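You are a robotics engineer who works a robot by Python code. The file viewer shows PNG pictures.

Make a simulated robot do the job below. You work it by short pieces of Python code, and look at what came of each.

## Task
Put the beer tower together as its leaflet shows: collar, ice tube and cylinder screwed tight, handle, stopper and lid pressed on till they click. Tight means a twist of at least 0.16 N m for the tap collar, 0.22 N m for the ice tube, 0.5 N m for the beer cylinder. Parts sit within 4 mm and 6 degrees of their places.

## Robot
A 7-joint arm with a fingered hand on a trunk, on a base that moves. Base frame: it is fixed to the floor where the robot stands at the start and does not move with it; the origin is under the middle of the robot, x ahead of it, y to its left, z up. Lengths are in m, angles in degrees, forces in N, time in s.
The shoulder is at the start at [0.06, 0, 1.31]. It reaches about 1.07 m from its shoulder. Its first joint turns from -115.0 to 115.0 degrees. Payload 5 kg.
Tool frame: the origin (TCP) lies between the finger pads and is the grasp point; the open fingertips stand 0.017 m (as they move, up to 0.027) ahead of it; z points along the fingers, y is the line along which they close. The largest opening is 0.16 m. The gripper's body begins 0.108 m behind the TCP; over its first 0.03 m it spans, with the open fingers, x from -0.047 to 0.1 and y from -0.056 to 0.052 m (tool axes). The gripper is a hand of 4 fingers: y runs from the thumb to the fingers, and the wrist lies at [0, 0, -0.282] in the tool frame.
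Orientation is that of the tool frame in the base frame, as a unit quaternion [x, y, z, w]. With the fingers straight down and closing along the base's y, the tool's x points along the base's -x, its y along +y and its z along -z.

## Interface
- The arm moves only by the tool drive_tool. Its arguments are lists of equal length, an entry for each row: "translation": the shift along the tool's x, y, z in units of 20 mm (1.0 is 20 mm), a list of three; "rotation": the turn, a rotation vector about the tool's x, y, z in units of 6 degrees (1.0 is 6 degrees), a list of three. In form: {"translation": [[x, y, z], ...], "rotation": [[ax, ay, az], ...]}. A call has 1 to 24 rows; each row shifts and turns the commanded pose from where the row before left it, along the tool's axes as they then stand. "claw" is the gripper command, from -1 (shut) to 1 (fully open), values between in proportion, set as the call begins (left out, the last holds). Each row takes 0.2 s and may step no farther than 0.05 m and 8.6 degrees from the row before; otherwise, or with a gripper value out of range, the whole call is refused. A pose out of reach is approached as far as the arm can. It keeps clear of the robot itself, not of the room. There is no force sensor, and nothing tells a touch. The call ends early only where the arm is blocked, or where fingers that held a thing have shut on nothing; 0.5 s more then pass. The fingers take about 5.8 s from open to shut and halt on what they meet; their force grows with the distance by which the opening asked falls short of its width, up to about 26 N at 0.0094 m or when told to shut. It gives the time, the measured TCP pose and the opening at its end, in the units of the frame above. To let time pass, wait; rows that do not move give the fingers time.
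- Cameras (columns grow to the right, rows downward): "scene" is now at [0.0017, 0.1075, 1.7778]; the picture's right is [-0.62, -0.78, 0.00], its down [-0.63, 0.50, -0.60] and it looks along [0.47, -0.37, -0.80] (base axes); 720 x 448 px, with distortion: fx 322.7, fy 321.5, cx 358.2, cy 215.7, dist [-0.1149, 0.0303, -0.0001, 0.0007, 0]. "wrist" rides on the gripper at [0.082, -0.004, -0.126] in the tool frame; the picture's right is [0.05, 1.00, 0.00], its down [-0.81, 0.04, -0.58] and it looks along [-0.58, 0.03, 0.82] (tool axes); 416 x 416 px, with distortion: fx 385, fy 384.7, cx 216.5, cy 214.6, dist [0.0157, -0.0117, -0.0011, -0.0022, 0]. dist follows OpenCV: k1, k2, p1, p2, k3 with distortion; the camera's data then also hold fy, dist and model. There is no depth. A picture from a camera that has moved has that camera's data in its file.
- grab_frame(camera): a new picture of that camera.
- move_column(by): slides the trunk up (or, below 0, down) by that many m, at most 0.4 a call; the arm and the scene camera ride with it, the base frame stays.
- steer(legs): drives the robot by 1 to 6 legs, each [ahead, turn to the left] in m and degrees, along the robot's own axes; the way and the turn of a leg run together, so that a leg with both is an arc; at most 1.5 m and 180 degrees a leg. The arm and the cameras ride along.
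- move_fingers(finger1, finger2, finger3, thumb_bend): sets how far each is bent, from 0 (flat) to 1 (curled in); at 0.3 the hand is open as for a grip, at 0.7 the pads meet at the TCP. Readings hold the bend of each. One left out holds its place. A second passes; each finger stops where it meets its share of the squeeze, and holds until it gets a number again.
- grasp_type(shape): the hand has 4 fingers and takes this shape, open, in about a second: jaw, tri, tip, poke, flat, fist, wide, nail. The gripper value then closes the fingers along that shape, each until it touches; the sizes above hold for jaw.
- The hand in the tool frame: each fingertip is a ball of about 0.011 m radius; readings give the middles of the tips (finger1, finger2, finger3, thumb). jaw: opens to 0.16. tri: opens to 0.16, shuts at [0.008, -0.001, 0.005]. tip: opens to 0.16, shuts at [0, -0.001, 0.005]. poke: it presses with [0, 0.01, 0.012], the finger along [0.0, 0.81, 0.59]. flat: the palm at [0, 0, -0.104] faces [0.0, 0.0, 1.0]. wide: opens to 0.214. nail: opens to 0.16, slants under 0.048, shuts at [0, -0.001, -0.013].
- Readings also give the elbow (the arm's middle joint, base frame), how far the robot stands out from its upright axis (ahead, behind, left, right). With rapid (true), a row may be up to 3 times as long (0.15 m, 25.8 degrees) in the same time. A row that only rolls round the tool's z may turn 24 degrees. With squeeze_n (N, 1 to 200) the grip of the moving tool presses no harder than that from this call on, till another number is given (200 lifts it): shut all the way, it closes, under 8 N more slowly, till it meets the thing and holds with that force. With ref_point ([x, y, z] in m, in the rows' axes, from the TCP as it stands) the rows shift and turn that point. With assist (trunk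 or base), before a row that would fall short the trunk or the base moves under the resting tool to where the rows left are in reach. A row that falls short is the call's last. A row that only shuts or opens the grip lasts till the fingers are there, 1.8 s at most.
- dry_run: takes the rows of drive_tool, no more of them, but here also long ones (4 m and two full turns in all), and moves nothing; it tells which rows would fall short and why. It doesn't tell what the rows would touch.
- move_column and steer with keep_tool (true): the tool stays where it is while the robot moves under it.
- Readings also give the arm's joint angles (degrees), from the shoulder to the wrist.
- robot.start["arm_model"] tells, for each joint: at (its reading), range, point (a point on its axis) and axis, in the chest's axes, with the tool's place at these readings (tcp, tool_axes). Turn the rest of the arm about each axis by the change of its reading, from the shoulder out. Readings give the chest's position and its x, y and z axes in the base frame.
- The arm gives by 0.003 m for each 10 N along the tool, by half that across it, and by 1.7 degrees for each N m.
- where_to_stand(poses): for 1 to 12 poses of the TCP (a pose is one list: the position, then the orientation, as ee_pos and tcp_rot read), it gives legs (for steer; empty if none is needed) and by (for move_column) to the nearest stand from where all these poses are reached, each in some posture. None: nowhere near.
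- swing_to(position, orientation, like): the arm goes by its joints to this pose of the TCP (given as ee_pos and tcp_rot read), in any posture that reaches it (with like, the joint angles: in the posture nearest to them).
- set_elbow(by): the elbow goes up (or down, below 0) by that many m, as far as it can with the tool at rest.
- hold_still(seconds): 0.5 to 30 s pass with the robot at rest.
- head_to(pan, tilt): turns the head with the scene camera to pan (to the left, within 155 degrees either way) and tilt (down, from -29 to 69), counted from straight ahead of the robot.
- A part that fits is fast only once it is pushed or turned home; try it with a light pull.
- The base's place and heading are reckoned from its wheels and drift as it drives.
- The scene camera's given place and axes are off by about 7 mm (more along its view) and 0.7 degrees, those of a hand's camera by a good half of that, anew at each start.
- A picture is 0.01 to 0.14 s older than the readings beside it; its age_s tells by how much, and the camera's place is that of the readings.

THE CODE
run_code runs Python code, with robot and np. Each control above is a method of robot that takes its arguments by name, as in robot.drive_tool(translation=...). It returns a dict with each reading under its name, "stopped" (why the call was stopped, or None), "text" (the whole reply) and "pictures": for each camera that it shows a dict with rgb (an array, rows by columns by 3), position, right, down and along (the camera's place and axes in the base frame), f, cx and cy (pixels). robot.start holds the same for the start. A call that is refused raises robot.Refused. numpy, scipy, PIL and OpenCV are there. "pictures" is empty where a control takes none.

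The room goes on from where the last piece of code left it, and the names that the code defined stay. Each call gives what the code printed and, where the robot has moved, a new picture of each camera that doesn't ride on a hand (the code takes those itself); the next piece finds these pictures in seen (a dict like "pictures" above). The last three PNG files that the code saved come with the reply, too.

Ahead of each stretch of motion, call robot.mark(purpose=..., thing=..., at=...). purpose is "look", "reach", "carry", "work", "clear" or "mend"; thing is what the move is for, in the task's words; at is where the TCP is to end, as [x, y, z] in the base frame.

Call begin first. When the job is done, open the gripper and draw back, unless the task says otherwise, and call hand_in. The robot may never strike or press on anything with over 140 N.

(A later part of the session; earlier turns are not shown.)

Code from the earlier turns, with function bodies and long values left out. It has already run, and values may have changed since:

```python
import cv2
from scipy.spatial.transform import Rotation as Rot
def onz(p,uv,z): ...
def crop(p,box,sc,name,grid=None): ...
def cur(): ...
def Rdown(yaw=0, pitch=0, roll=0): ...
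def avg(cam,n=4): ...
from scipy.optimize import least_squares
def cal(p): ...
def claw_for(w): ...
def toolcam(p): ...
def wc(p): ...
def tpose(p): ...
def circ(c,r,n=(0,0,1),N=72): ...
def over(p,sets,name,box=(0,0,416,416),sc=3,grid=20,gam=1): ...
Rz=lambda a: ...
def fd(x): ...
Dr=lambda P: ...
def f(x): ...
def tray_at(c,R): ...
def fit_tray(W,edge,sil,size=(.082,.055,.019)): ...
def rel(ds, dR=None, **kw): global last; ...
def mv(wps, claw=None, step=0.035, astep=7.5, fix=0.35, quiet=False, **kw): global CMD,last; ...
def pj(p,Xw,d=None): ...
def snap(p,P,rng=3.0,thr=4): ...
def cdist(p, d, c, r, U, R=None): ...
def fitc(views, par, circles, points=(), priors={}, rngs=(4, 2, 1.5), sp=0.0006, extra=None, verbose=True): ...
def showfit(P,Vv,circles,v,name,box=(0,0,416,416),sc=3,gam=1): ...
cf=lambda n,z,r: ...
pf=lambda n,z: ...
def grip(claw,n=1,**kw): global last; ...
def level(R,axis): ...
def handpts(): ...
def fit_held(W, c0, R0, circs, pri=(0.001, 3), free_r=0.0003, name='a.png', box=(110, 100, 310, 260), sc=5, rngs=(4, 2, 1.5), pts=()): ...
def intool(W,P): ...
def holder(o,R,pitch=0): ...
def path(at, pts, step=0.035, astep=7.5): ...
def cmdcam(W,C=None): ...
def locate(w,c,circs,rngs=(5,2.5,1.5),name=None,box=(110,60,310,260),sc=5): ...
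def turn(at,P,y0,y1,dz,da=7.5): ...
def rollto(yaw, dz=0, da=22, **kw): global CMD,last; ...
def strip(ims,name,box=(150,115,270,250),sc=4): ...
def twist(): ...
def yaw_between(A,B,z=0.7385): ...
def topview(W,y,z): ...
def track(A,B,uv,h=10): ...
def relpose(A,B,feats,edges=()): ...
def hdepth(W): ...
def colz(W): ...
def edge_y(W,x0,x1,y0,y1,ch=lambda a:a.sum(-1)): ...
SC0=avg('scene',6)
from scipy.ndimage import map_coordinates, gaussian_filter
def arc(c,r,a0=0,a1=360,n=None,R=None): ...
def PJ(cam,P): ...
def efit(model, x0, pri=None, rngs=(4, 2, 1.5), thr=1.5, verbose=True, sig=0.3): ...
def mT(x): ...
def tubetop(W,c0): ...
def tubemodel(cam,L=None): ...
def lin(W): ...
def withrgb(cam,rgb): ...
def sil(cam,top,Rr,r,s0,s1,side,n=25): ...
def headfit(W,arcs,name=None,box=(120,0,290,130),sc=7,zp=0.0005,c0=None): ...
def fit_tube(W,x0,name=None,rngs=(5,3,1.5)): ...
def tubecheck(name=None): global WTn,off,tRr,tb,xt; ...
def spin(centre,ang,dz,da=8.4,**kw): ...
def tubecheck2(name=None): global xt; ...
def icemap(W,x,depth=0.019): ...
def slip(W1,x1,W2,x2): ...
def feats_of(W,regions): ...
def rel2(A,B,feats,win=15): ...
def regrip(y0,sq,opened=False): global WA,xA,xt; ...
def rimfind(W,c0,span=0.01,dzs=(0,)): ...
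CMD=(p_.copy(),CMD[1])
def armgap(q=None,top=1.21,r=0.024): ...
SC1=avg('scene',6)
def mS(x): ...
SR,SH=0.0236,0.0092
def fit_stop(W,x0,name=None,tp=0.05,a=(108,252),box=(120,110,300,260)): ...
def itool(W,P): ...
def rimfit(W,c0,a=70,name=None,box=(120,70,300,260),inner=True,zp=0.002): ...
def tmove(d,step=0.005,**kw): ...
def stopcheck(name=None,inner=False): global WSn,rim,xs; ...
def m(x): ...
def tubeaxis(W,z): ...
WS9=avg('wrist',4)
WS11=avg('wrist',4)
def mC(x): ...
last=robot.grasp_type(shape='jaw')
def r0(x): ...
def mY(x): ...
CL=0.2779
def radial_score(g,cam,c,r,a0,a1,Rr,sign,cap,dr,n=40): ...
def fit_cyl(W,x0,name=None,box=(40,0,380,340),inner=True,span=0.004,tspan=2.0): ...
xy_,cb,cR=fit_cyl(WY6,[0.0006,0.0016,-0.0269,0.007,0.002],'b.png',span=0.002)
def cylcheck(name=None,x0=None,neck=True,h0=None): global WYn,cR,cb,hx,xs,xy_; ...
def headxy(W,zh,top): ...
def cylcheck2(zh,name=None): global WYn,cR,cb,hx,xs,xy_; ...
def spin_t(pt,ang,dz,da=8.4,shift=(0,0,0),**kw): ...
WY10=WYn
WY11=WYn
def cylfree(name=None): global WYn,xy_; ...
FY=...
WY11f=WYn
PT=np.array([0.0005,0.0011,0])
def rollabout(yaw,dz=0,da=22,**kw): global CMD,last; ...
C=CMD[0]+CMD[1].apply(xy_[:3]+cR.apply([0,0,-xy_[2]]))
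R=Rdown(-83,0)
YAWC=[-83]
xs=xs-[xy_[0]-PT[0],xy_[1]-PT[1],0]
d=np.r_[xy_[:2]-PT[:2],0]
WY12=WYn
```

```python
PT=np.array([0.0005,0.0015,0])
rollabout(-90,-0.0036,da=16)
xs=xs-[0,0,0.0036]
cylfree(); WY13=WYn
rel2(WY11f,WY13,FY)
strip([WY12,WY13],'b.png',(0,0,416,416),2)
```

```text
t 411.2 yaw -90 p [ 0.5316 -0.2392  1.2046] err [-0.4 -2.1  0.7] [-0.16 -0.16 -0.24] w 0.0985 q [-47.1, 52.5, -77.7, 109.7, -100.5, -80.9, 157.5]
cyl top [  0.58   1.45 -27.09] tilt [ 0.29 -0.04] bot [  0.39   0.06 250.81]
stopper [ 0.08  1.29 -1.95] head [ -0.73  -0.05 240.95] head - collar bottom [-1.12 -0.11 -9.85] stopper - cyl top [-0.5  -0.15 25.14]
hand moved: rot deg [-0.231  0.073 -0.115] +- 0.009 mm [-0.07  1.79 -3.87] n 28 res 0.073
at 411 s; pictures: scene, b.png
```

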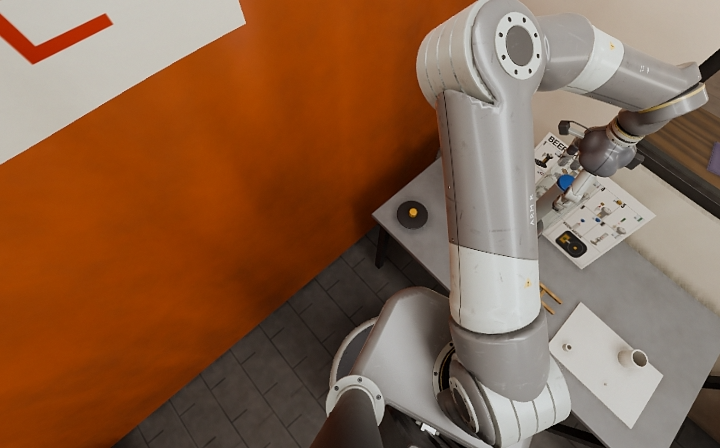

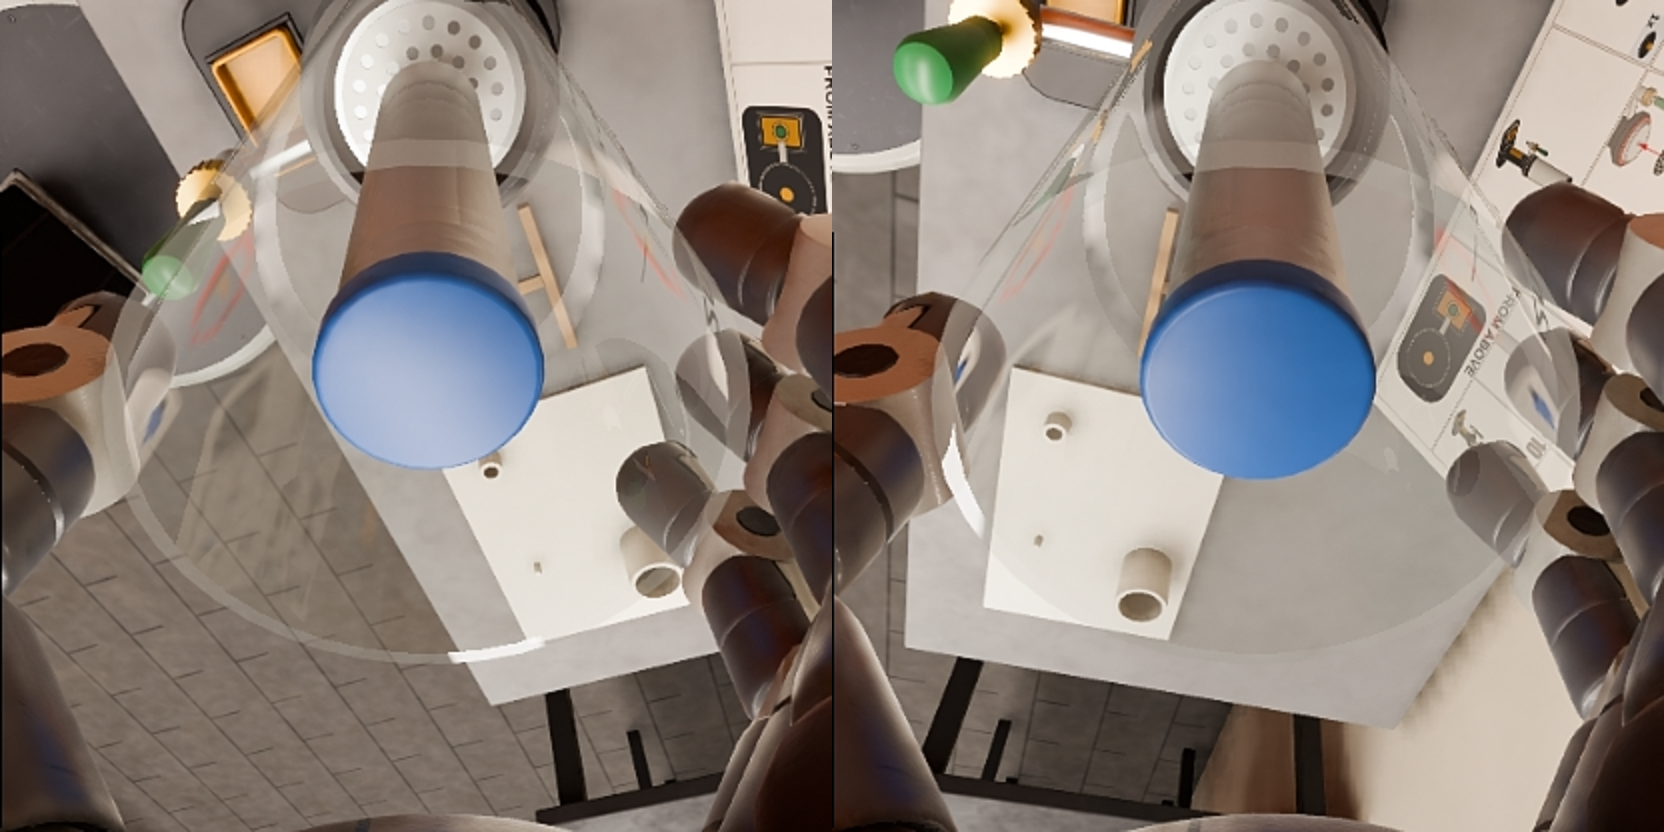

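```python
def regripY(y0,sq,opened=False):
    if not opened: grip(claw_for(0.124),1)
    rollabout(y0,0,da=23)
    cylfree()
    d=np.r_[xy_[:2]-PT[:2],0]
    if np.linalg.norm(d)>0.001: mv([(CMD[0]+CMD[1].apply(0.8*d),CMD[1])],fix=0,claw=-1,squeeze_n=sq)
    grip(-1,1,squeeze_n=sq)
    cylfree()
regripY(232,8); WY14=WYn
rollabout(10,-0.0025,da=16)
xs=xs-[0,0,0.0025]
cylfree(); WY15=WYn
strip([WY14,WY15],'b.png',(0,0,416,416),2)
```

```text
t 412.6 None w 0.1235 [[0.0307, 0.0719, 0.0065], [0.0003, 0.0725, 0.0069], [-0.0307, 0.0717, 0.0064], [0.0001, -0.0736, 0.0033]] [0.5323, -0.2376, 1.2029]
t 415.9 yaw 232 p [ 0.5317 -0.2363  1.2048] err [-0.3 -0.2  0.9] [-0.05 -0.15  0.21] w 0.124 q [-22.4, 27.1, -37.0, 109.6, -143.5, -58.4, -145.8]
cyl top [  0.73   1.97 -27.23] tilt [ 0.24 -0.25] bot [ -0.47   0.82 250.67]
stopper [ 0.24  1.74 -2.26] head [ -1.18   0.78 240.64] head - collar bottom [ -0.7   -0.04 -10.02] stopper - cyl top [-0.5  -0.23 24.97]
t 417.7 None w 0.1005 [[0.03, 0.0581, 0.0066], [0.0001, 0.0649, 0.0065], [-0.0297, 0.059, 0.0056], [0.0001, -0.0643, 0.0036]] [0.5318, -0.2365, 1.2047]
cyl top [  0.7    1.85 -27.34] tilt [ 0.16 -0.26] bot [ -0.58   1.06 250.56]
stopper [ 0.15  1.67 -2.28] head [ -1.3    1.03 240.62] head - collar bottom [-0.71 -0.03 -9.93] stopper - cyl top [-0.55 -0.18 25.06]
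t 420.9 yaw 10 p [ 0.5341 -0.2379  1.1998] err [-0.1  0.1 -1.6] [0.1  0.12 0.91] w 0.0985 q [-43.2, 45.3, -69.6, 109.1, -110.7, -73.6, 58.8]
cyl top [  1.65   1.21 -29.2 ] tilt [ 0.21 -0.6 ] bot [ -1.24   0.21 248.69]
stopper [ 1.3   0.89 -5.53] head [  0.55  -0.11 237.37] head - collar bottom [  1.8   -0.32 -11.32] stopper - cyl top [-0.35 -0.32 23.66]
at 421 s; pictures: scene, b.png
```

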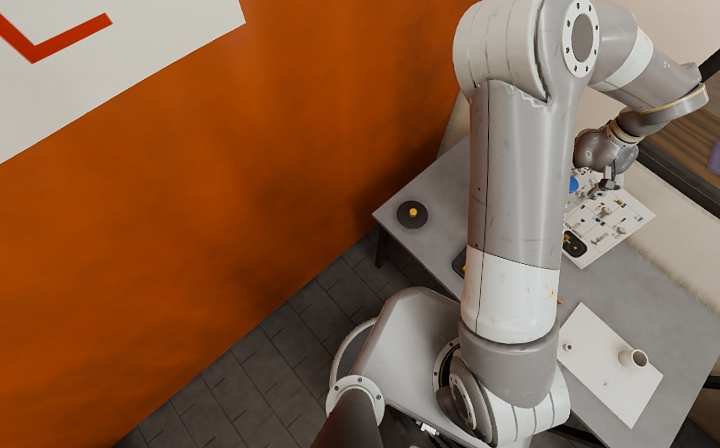

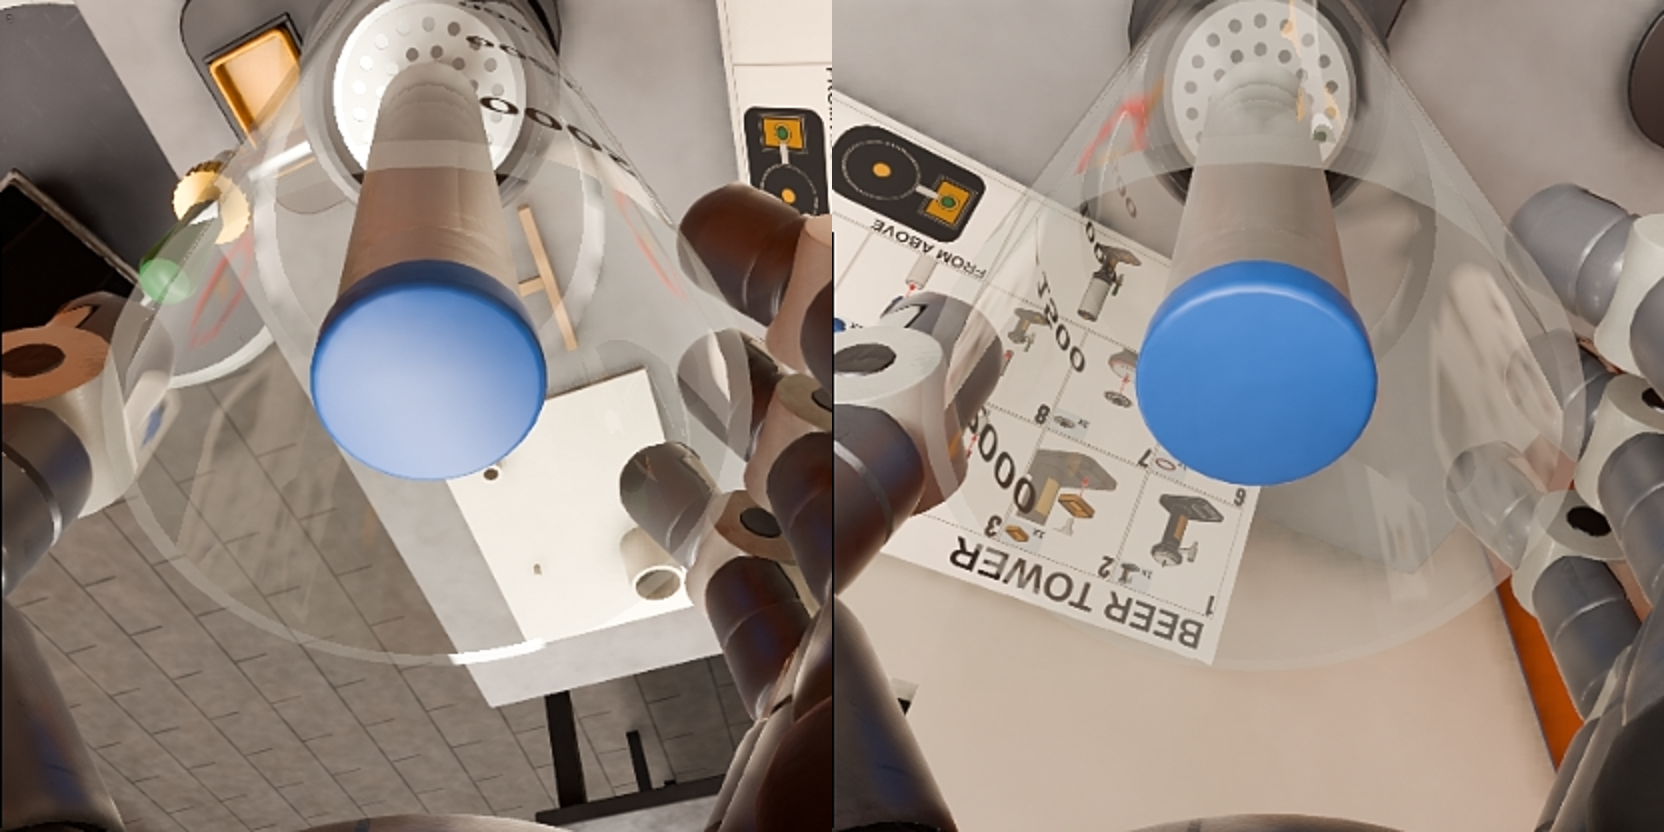

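```python
grip(-1,1,squeeze_n=14)
cylfree(); WY16=WYn
rollabout(0,0,da=2.5)
cylfree(); WY17=WYn
cS=wc(WS11)
g=WS11['rgb'].astype(float).mean(2)
holes=[]
c9=wc(WS9)
for uv in [(213,11.3),(226,13.5),(236.7,20.5),(245,31),(248.3,44),(248,56.7),(200.6,13.8),(189.8,21.2),(182,32),(178.8,44.5),(179.7,58)]:
    holes.append(onz(c9,uv,0.9645))
holes=np.array(holes)
over(c9,[holes],'a.png',(150,0,280,100),6)
over(wc(WY17),[holes],'c.png',(150,0,280,100),6)
strip([WY16,WY17],'b.png',(0,0,416,416),2)
```

```text
t 421.4 None w 0.0978 [[0.0299, 0.0573, 0.0062], [-0.0002, 0.0642, 0.006], [-0.03, 0.057, 0.0064], [0.0008, -0.0642, 0.0036]] [0.5341, -0.2382, 1.1997]
cyl top [  1.77   1.39 -29.64] tilt [ 0.27 -0.62] bot [ -1.23   0.09 248.24]
stopper [ 1.32  1.2  -5.71] head [ -0.42  -0.09 237.19] head - collar bottom [  0.81  -0.17 -11.05] stopper - cyl top [-0.45 -0.19 23.93]
t 422.5 yaw 0 p [ 0.5358 -0.2381  1.2009] err [ 1.8  0.  -0.5] [ 0.23 -0.23  2.41] w 0.0971 q [-43.9, 46.5, -71.0, 109.3, -108.6, -74.5, 66.4]
cyl top [  2.89   1.14 -29.48] tilt [ 0.26 -0.34] bot [  1.21  -0.13 248.41]
stopper [ 2.45  0.96 -5.39] head [  1.9   -0.28 237.51] head - collar bottom [  0.69  -0.15 -10.91] stopper - cyl top [-0.43 -0.18 24.09]
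at 423 s; pictures: scene, a.png, c.png, b.png
```

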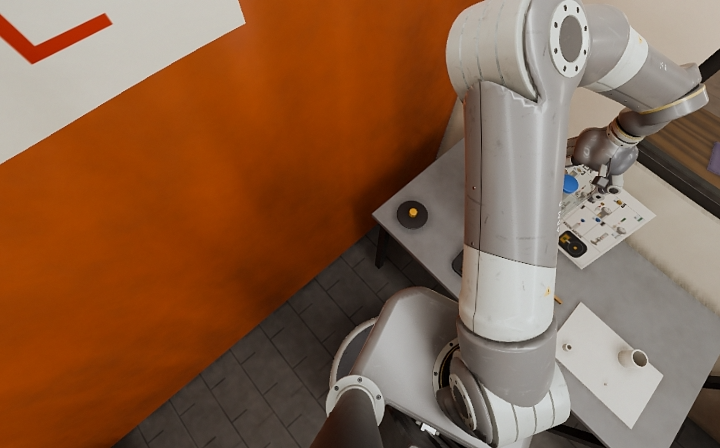

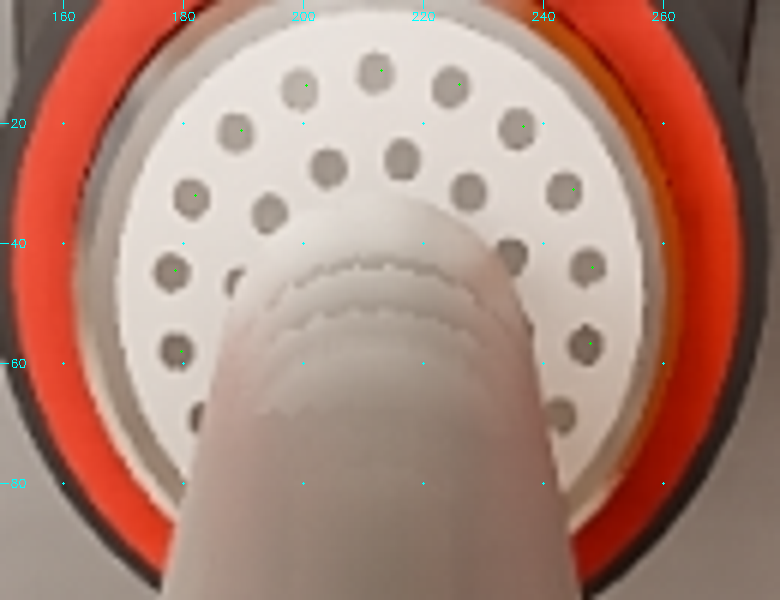

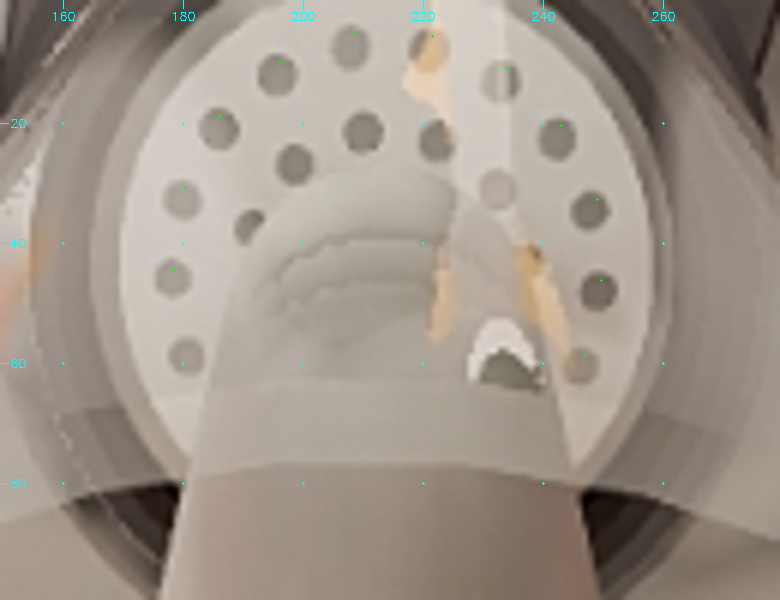

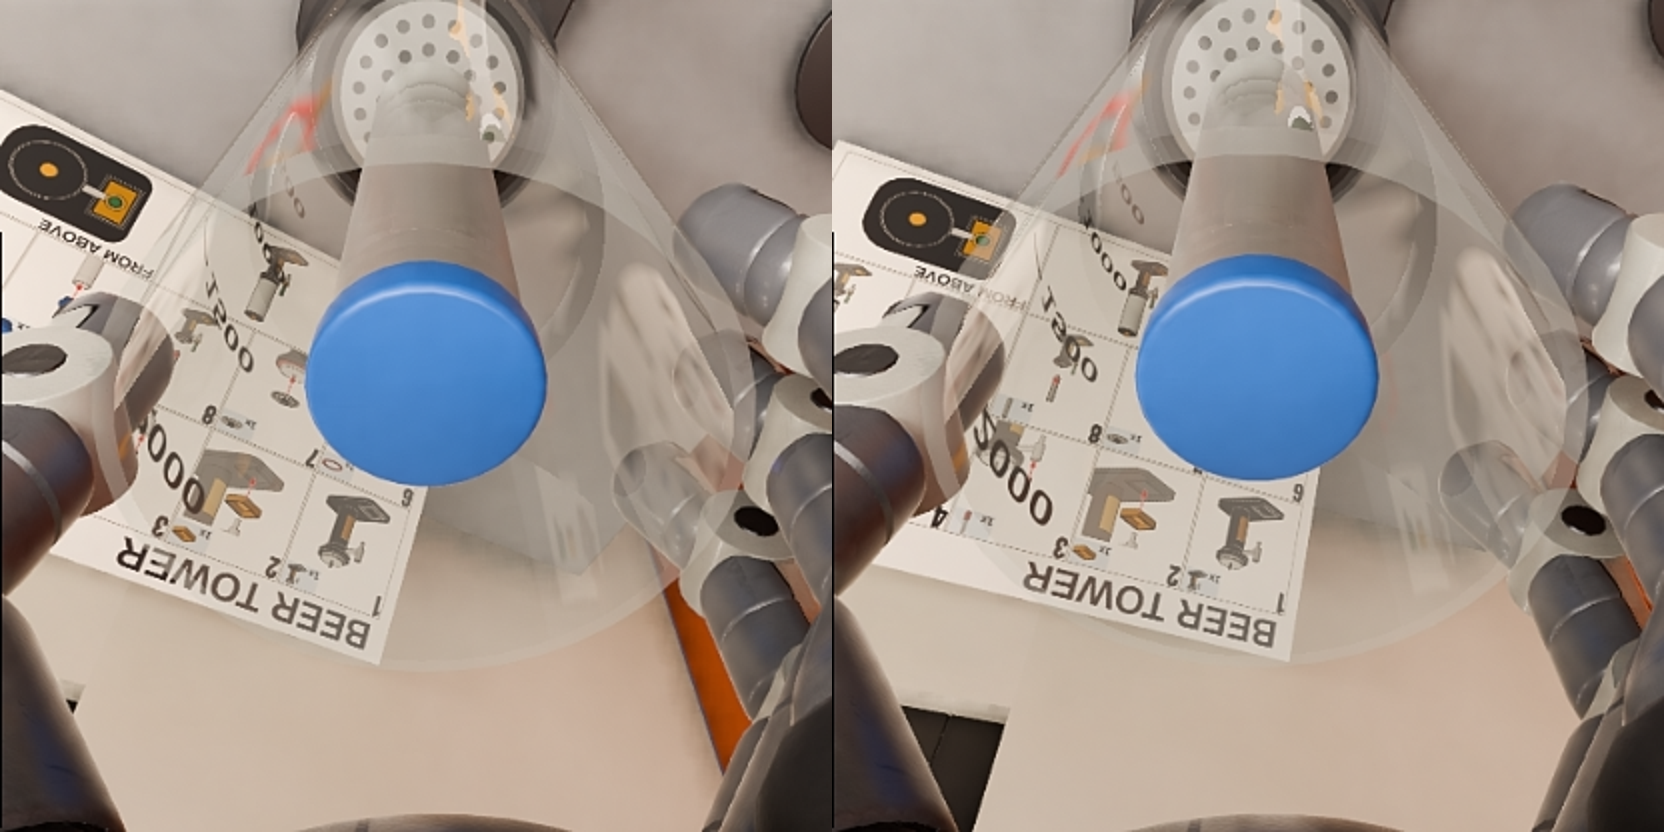

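```python
robot.mark(purpose="clear",thing="beer cylinder",at=[float(v) for v in CMD[0]+[0,0,0.07]])
grip(claw_for(0.13),1)
cylfree(); WY18=WYn
def rel3(A,B,feats,sr=14,win=15):
    cam=wc(A); ga=cv2.cvtColor(A['rgb'].astype(np.uint8),cv2.COLOR_RGB2GRAY); gb=cv2.cvtColor(B['rgb'].astype(np.uint8),cv2.COLOR_RGB2GRAY)
    gb=cv2.copyMakeBorder(gb,sr,sr,sr,sr,cv2.BORDER_REPLICATE)
    P=[];U=[]
    for uv,z in feats:
        x,y=int(round(uv[0])),int(round(uv[1])); h=win//2
        if x-h<0 or y-h<0 or x+h+1>416 or y+h+1>416: continue
        t=ga[y-h:y+h+1,x-h:x+h+1].astype(np.float32); s=gb[y-h:y+h+2*sr+1,x-h:x+h+2*sr+1].astype(np.float32)
        r=cv2.matchTemplate(s,t,cv2.TM_CCOEFF_NORMED); j,i=np.unravel_index(r.argmax(),r.shape)
        M=np.array([[1,0,i],[0,1,j]],np.float32)
        try: cc,M=cv2.findTransformECC(t,s,M,cv2.MOTION_TRANSLATION,(3,50,1e-5),None,1)
        except Exception: continue
        if cc<0.92: continue
        P.append(onz(cam,(x,y),z)); U.append([x+M[0,2]-sr,y+M[1,2]-sr])
    P=np.array(P);U=np.array(U); c=CMD[0]
    def res(x): return np.r_[(PJ(cam,Rot.from_rotvec(x[:3]).inv().apply(P-c-x[3:])+c)-U).ravel()/0.1,x[:3]/0.05,x[3:]/0.003]
    s=least_squares(res,np.zeros(6),loss='soft_l1',x_scale=1e-3)
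    print('hand moved: rot deg',np.round(np.degrees(s.x[:3]),3),'mm',np.round(s.x[3:]*1e3,2),'n',len(P),'res',round(np.median(abs(s.fun[:-6]))*0.1,3))
    return np.degrees(s.x[2])
F=feats_of(WY17,[((175,8,255,65),0.9645,8),((10,85,95,140),0.76,5),((120,230,230,290),0.92,6),((95,280,225,328),0.965,8),((80,345,95,360),1.0,1)])
s=rel3(WY17,WY18,F); print('torque',-s/1.7)
CTOP=CMD[0]+CMD[1].apply(xy_[:3]); p_,R_=tpose(WY18); print(CTOP,p_+R_.apply(xy_[:3]))
c0,c1=cal(SC0),cal(SC1)
crop(SC0,(390,180,440,230),16,'a.png',10)
crop(WY10,(30,105,130,205),8,'b.png',10)
```

```text
t 424.1 None w 0.1291 [[0.0298, 0.0749, 0.0062], [0.0004, 0.0757, 0.0059], [-0.0296, 0.0749, 0.0066], [-0.0006, -0.0777, 0.0038]] [0.5346, -0.238, 1.2002]
cyl top [  2.27   0.48 -29.58] tilt [ 0.14 -0.16] bot [  1.49  -0.2  248.32]
stopper [ 1.88  0.34 -5.4 ] head [  2.01  -0.49 237.5 ] head - collar bottom [  0.53  -0.29 -10.82] stopper - cyl top [-0.4  -0.14 24.18]
hand moved: rot deg [-0.064 -0.416 -2.404] mm [-1.17  0.5  -1.82] n 19 res 0.092
torque 1.4141560969485565
[ 0.5317 -0.2377  1.2309] [ 0.5326 -0.2379  1.2304]
at 424 s; pictures: scene, a.png, b.png
```

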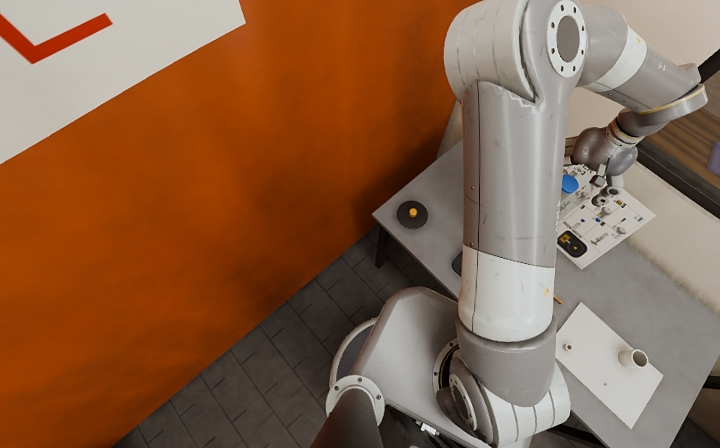

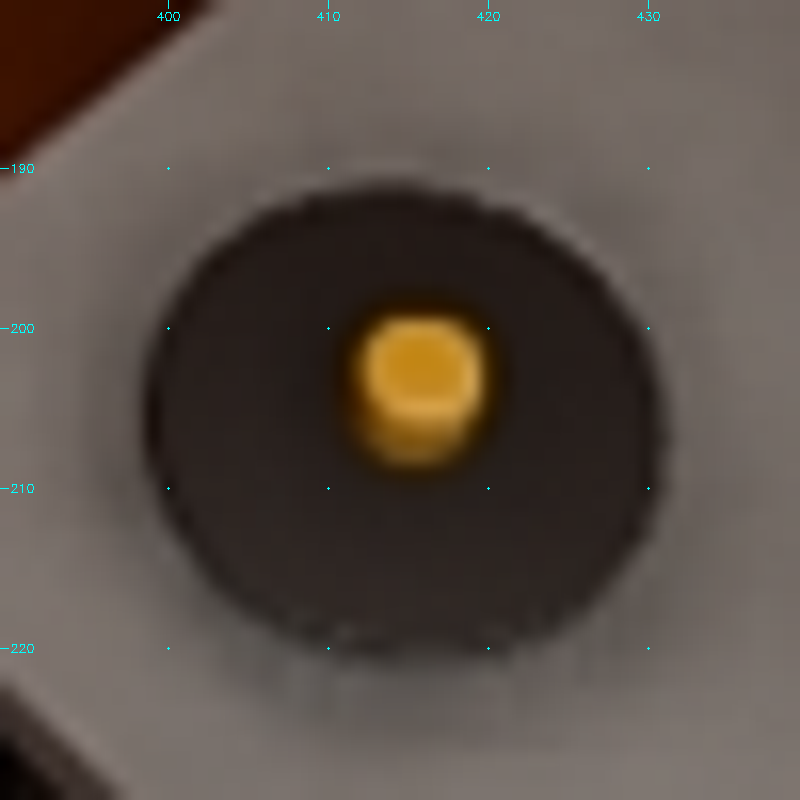

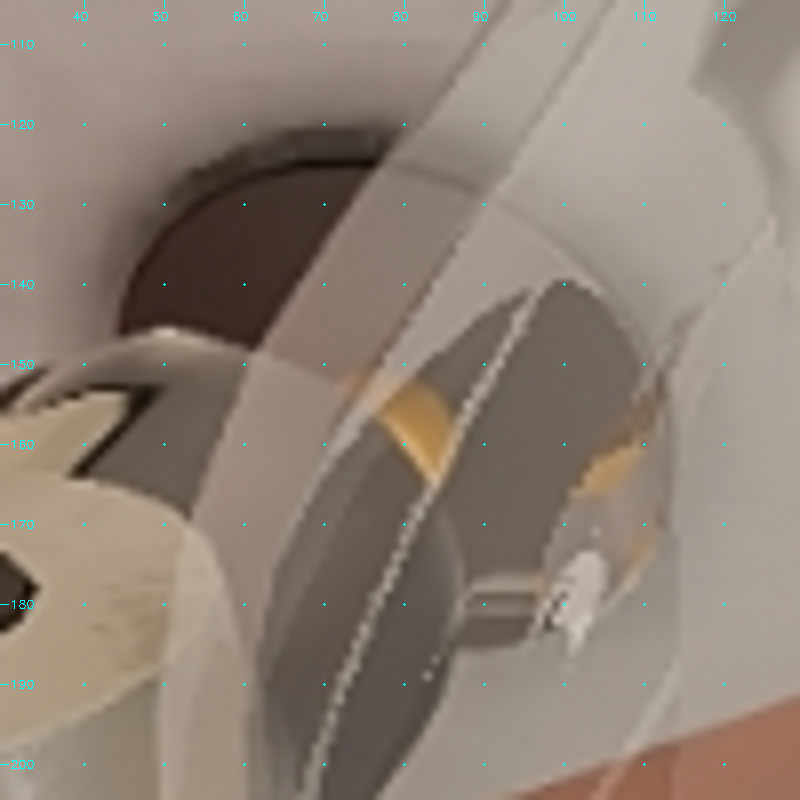

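```python
CTOP=np.array([0.5325,-0.2378,1.2305])
LID=np.array([0.485,0.080,0.766]); R=Rdown(0,0)
mv([(CMD[0]+[0,0,0.03],CMD[1],0.03),(CMD[0]+[0,0.003,0.075],CMD[1],0.03)],fix=0,claw=1)
robot.mark(purpose="reach",thing="lid",at=[float(v) for v in LID])
last=robot.grasp_type(shape='tip')
mv([(np.array([0.515,-0.06,1.275]),R,0.045),(np.array([0.497,0.035,1.19]),R,0.045),(np.array([0.485,0.075,1.02]),R,0.045),(LID+[0,0,0.085],R,0.04)],claw=claw_for(0.055))
WL0=avg('wrist',4); SC2=avg('scene',6)
over(wc(WL0),[circ(LID,0.014),circ(LID-[0,0,0.024],0.057)],'a.png',(60,0,360,260),3.5,gam=0.7)
crop(SC2,(440,140,620,300),6,'b.png',20)
```

```text
t 425.2 p [ 0.5335 -0.2359  1.2757] err [-0.5 -0.8 -0.7] [-0.   -0.34  0.11] w 0.1598 q [-48.1, 40.9, -77.3, 106.0, -113.2, -82.1, 76.2] elbow [0.2107, -0.032, 1.6676]
t 429.8 p [0.4874 0.079  0.8498] err [ 2.4 -1.  -1.2] [ 0.   -0.34  0.11] w 0.0559 q [-60.8, 81.8, -44.3, 91.9, -86.1, -51.5, 85.9] elbow [0.2073, 0.1288, 1.4086]
at 430 s; pictures: scene, a.png, b.png
```

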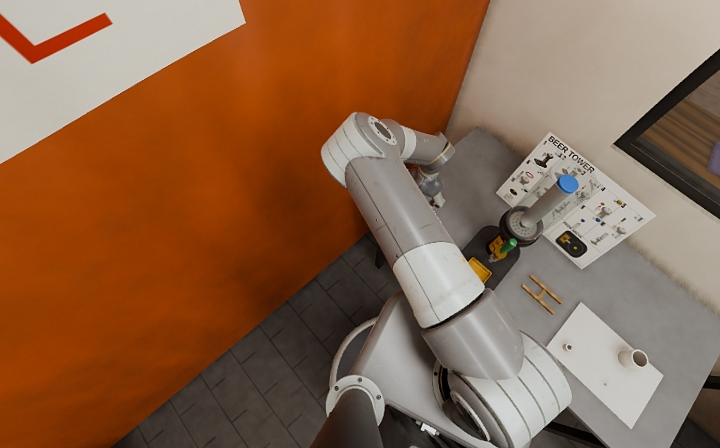

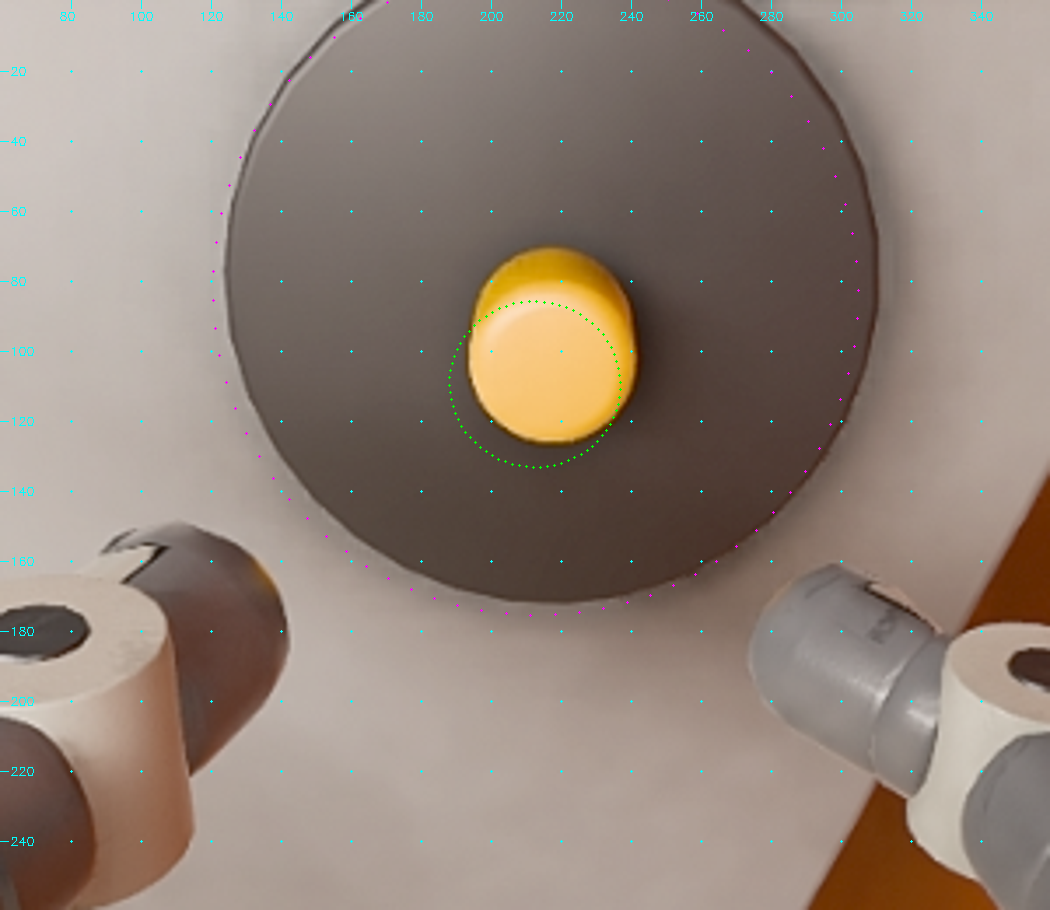

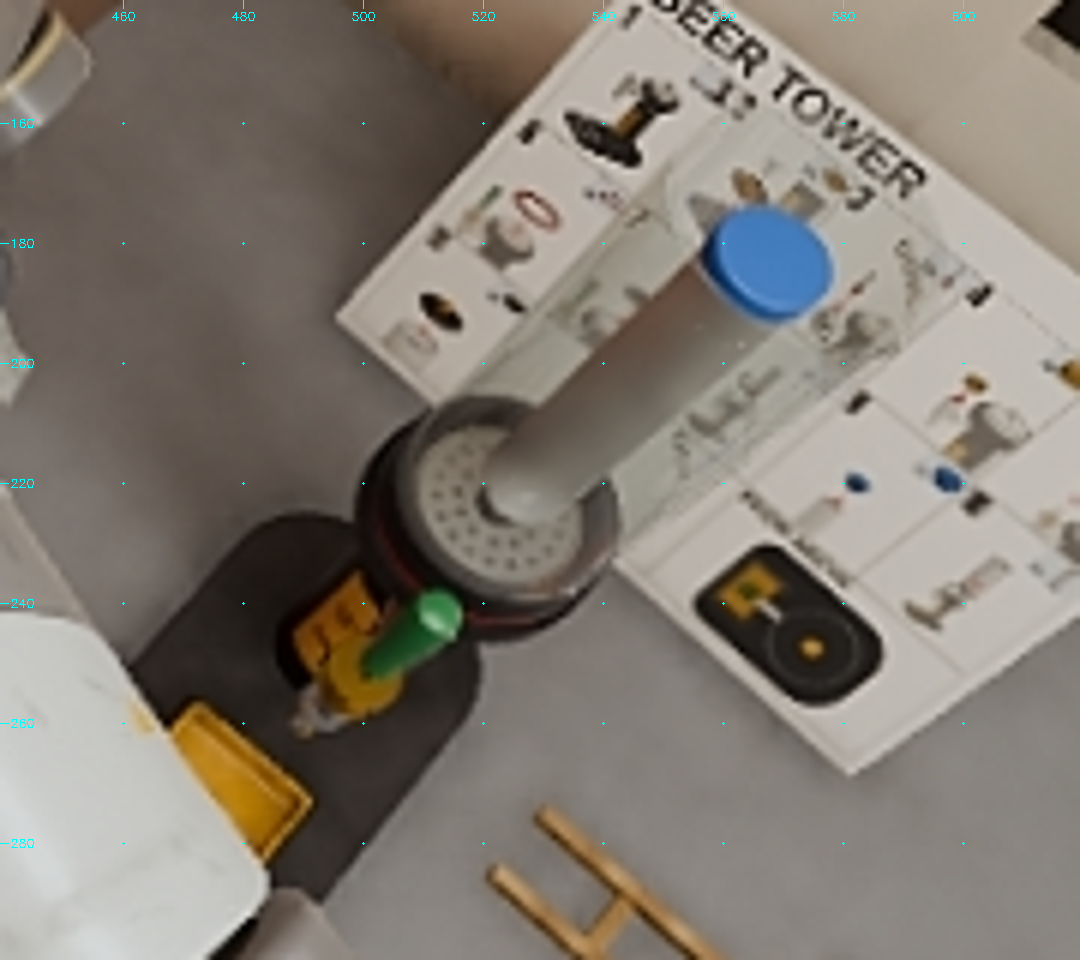

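```python
LID=np.array([0.482,0.0828,0.764])
mv([(LID+[-0.001,0.0003,0.016],R)],step=0.03,fix=0,claw=claw_for(0.046))
WL1=avg('wrist',4)
cams=[lin(wc(WL0)),lin(wc(WL1))]
def mL(x):
    cx,cy,zk,rk,zd,rd=x[:6]; out=[]
    for i,cam in enumerate(cams):
        o=x[6+3*i:9+3*i]; C=lambda z:np.array([cx,cy,z])+o
        out+=[(cam,arc(C(zk),rk,-80,80,n=40)),(cam,arc(C(zd),rk,110,250,n=40)),(cam,arc(C(zd-0.0004),rd,-110,110,n=80))]
    return out
x0=[0.482,0.0828,0.762,0.0139,0.742,0.0577]+[0]*6
xL=efit(mL,x0,pri=[.01,.01,.01,.003,.01,.003]+[0.0008]*6,rngs=(6,4,2,1.5))
over(wc(WL0),[p for cam,p in mL(xL) if cam is cams[0]],'a.png',(100,0,340,200),4,gam=0.7)
over(wc(WL1),[p for cam,p in mL(xL) if cam is cams[1]],'b.png',(60,0,360,280),3.5,gam=0.7)
```

```text
t 430.8 p [0.4791 0.0842 0.7795] err [-1.9  1.1 -0.5] [-0.   -0.34  0.11] w 0.0448 q [-58.8, 89.2, -40.7, 85.0, -84.4, -47.5, 85.5] elbow [0.2181, 0.1211, 1.3586]
x [0.48357, 0.08299, 0.75945, 0.0131, 0.73666, 0.05863, 0.00016, -0.00016, 0.0004, -0.00015, 0.00016, -0.00047] 
 sd [0.00152, 0.00058, 0.0032, 0.00022, 0.00358, 0.00098, 0.00059, 0.00058, 0.00089, 0.00059, 0.00058, 0.0009] med|r| 0.26 n 308
at 431 s; pictures: scene, a.png, b.png
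```

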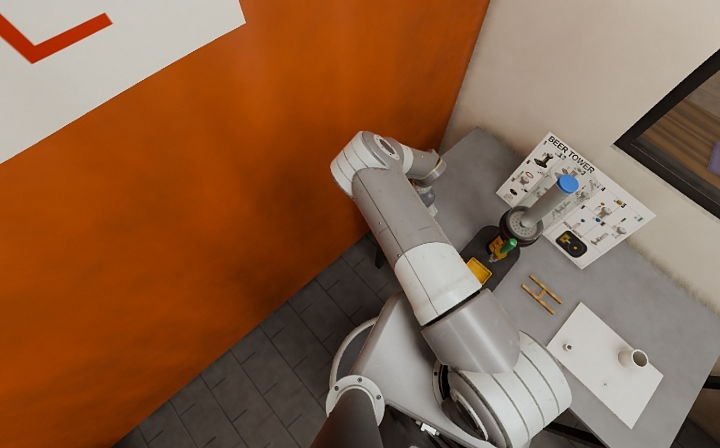

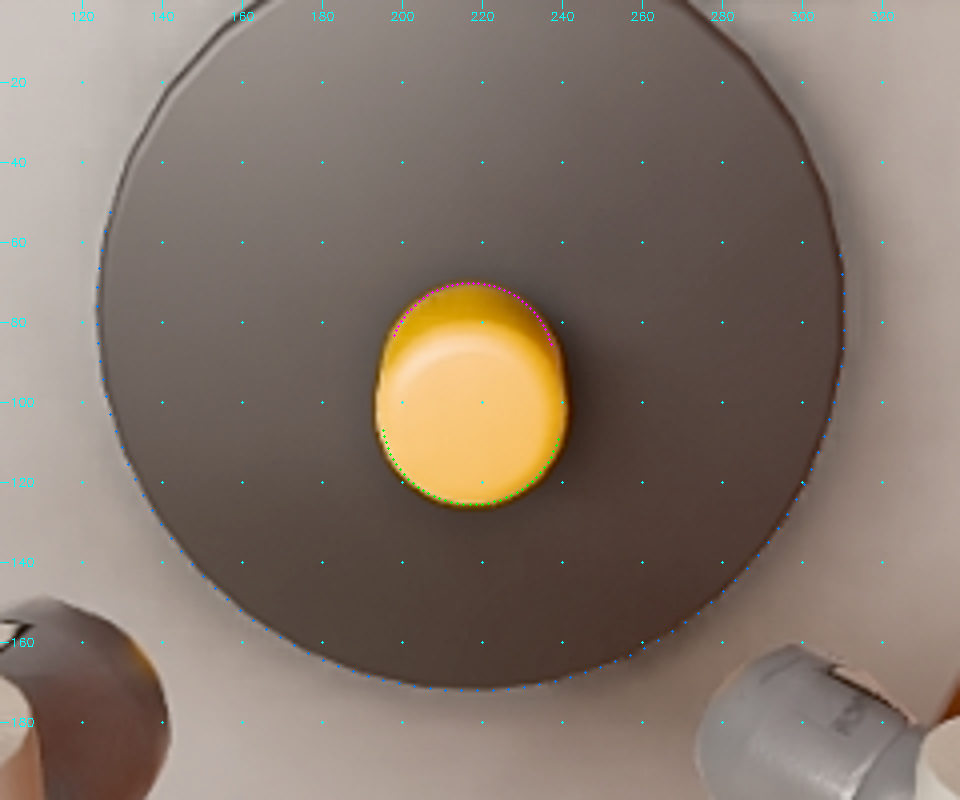

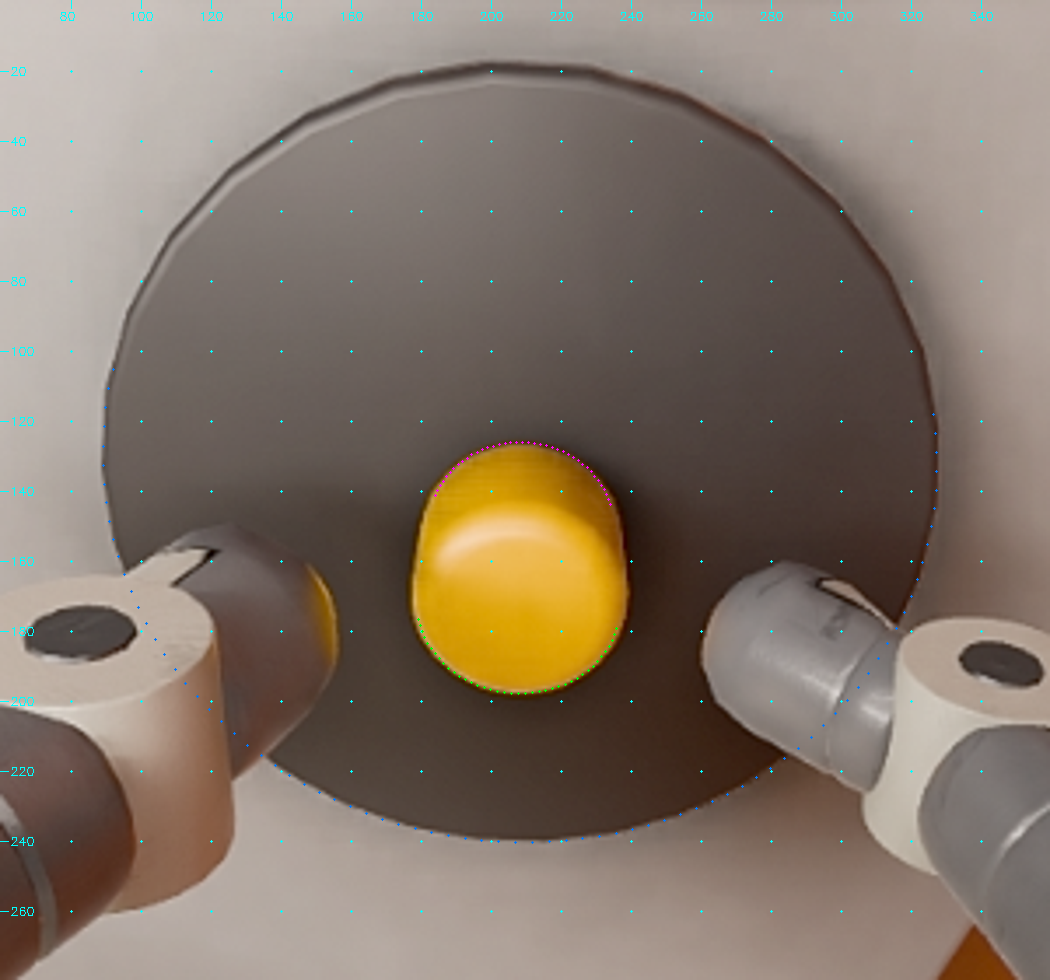

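```python
LR=0.0574
cam=lin(toolcam(WL1))
def mL2(x):
    c=x[:3]
    return [(cam,arc(c-[0,0,x[3]],x[4],100,260,n=40)),(cam,arc(c,x[5],-70,70,n=40)),(cam,arc(c+[0,0,0.001],LR,140,220,n=40)),(cam,arc(c+[0,0,0.001],LR,65,100,n=20)),(cam,arc(c+[0,0,0.001],LR,260,295,n=20)),(cam,arc(c+[0,0,x[6]],LR,-45,45,n=40))]
xl=efit(mL2,[*itool(WL1,[0.4817,0.0831,0.7415]),0.022,0.0129,0.0129,0.005],pri=[.01,.01,.01,.003,.002,.002,.004],rngs=(5,3,1.5))
over(toolcam(WL1),[p for c_,p in mL2(xl)],'b.png',(60,0,360,280),3.5,gam=0.7)
LP=xl[3:].copy()
def fit_lid(W,x0,name=None,tp=0.1):
    cam0=toolcam(W); cam=lin(cam0)
    def m(x):
        c=x[:3]; Rr=Rot.from_rotvec([x[3],x[4],0]); C=lambda z:c+Rr.apply([0,0,z])
        return [(cam,arc(C(-LP[0]),LP[1],120,240,n=30,R=Rr)),(cam,arc(c,LP[2],-55,55,n=30,R=Rr)),(cam,arc(C(0.001),LR,150,210,n=40,R=Rr)),(cam,arc(C(0.001),LR,55,85,n=20,R=Rr)),(cam,arc(C(0.001),LR,275,305,n=20,R=Rr)),(cam,arc(C(LP[3]),LR,-42,42,n=40,R=Rr))]
    x=efit(m,x0,pri=[.01,.01,.01,tp,tp],rngs=(6,4,2,1.5),verbose=False)
    print('lid in tool',np.round(x[:3]*1e3,2),'tilt',np.round(np.degrees(x[3:5]),2))
    if name: over(cam0,[p for c_,p in m(x)],name,(50,0,370,300),3.2,gam=0.7)
    return x
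tmove([xl[0]+0.0002,xl[1]+0.0004,xl[2]-0.0195],0.01,claw=claw_for(0.038))
WL2=avg('wrist',4)
xl2=fit_lid(WL2,[-0.0002,-0.0004,0.0195,0,0],'a.png'); print(last['fingertips'])
```

```text
x [-0.0009, -0.00099, 0.0388, 0.02153, 0.01331, 0.01237, 0.00495] 
 sd [5e-05, 2e-05, 6e-05, 0.00019, 9e-05, 6e-05, 0.00041] med|r| 0.19 n 200
t 431.7 p [0.4827 0.0826 0.7607] err [ 1.   0.1 -0. ] [-0.   -0.34  0.11] w 0.0364 q [-57.8, 91.6, -40.1, 82.3, -84.3, -46.7, 85.8] elbow [0.2231, 0.1156, 1.341]
lid in tool [ 1.43 -2.49 19.8 ] tilt [0.05 0.15]
[[0.0299, 0.1186, -0.0107], [0.0007, 0.0271, 0.0063], [-0.0296, 0.1237, -0.015], [-0.0009, -0.0297, 0.003]]
at 432 s; pictures: scene, b.png, a.png
```

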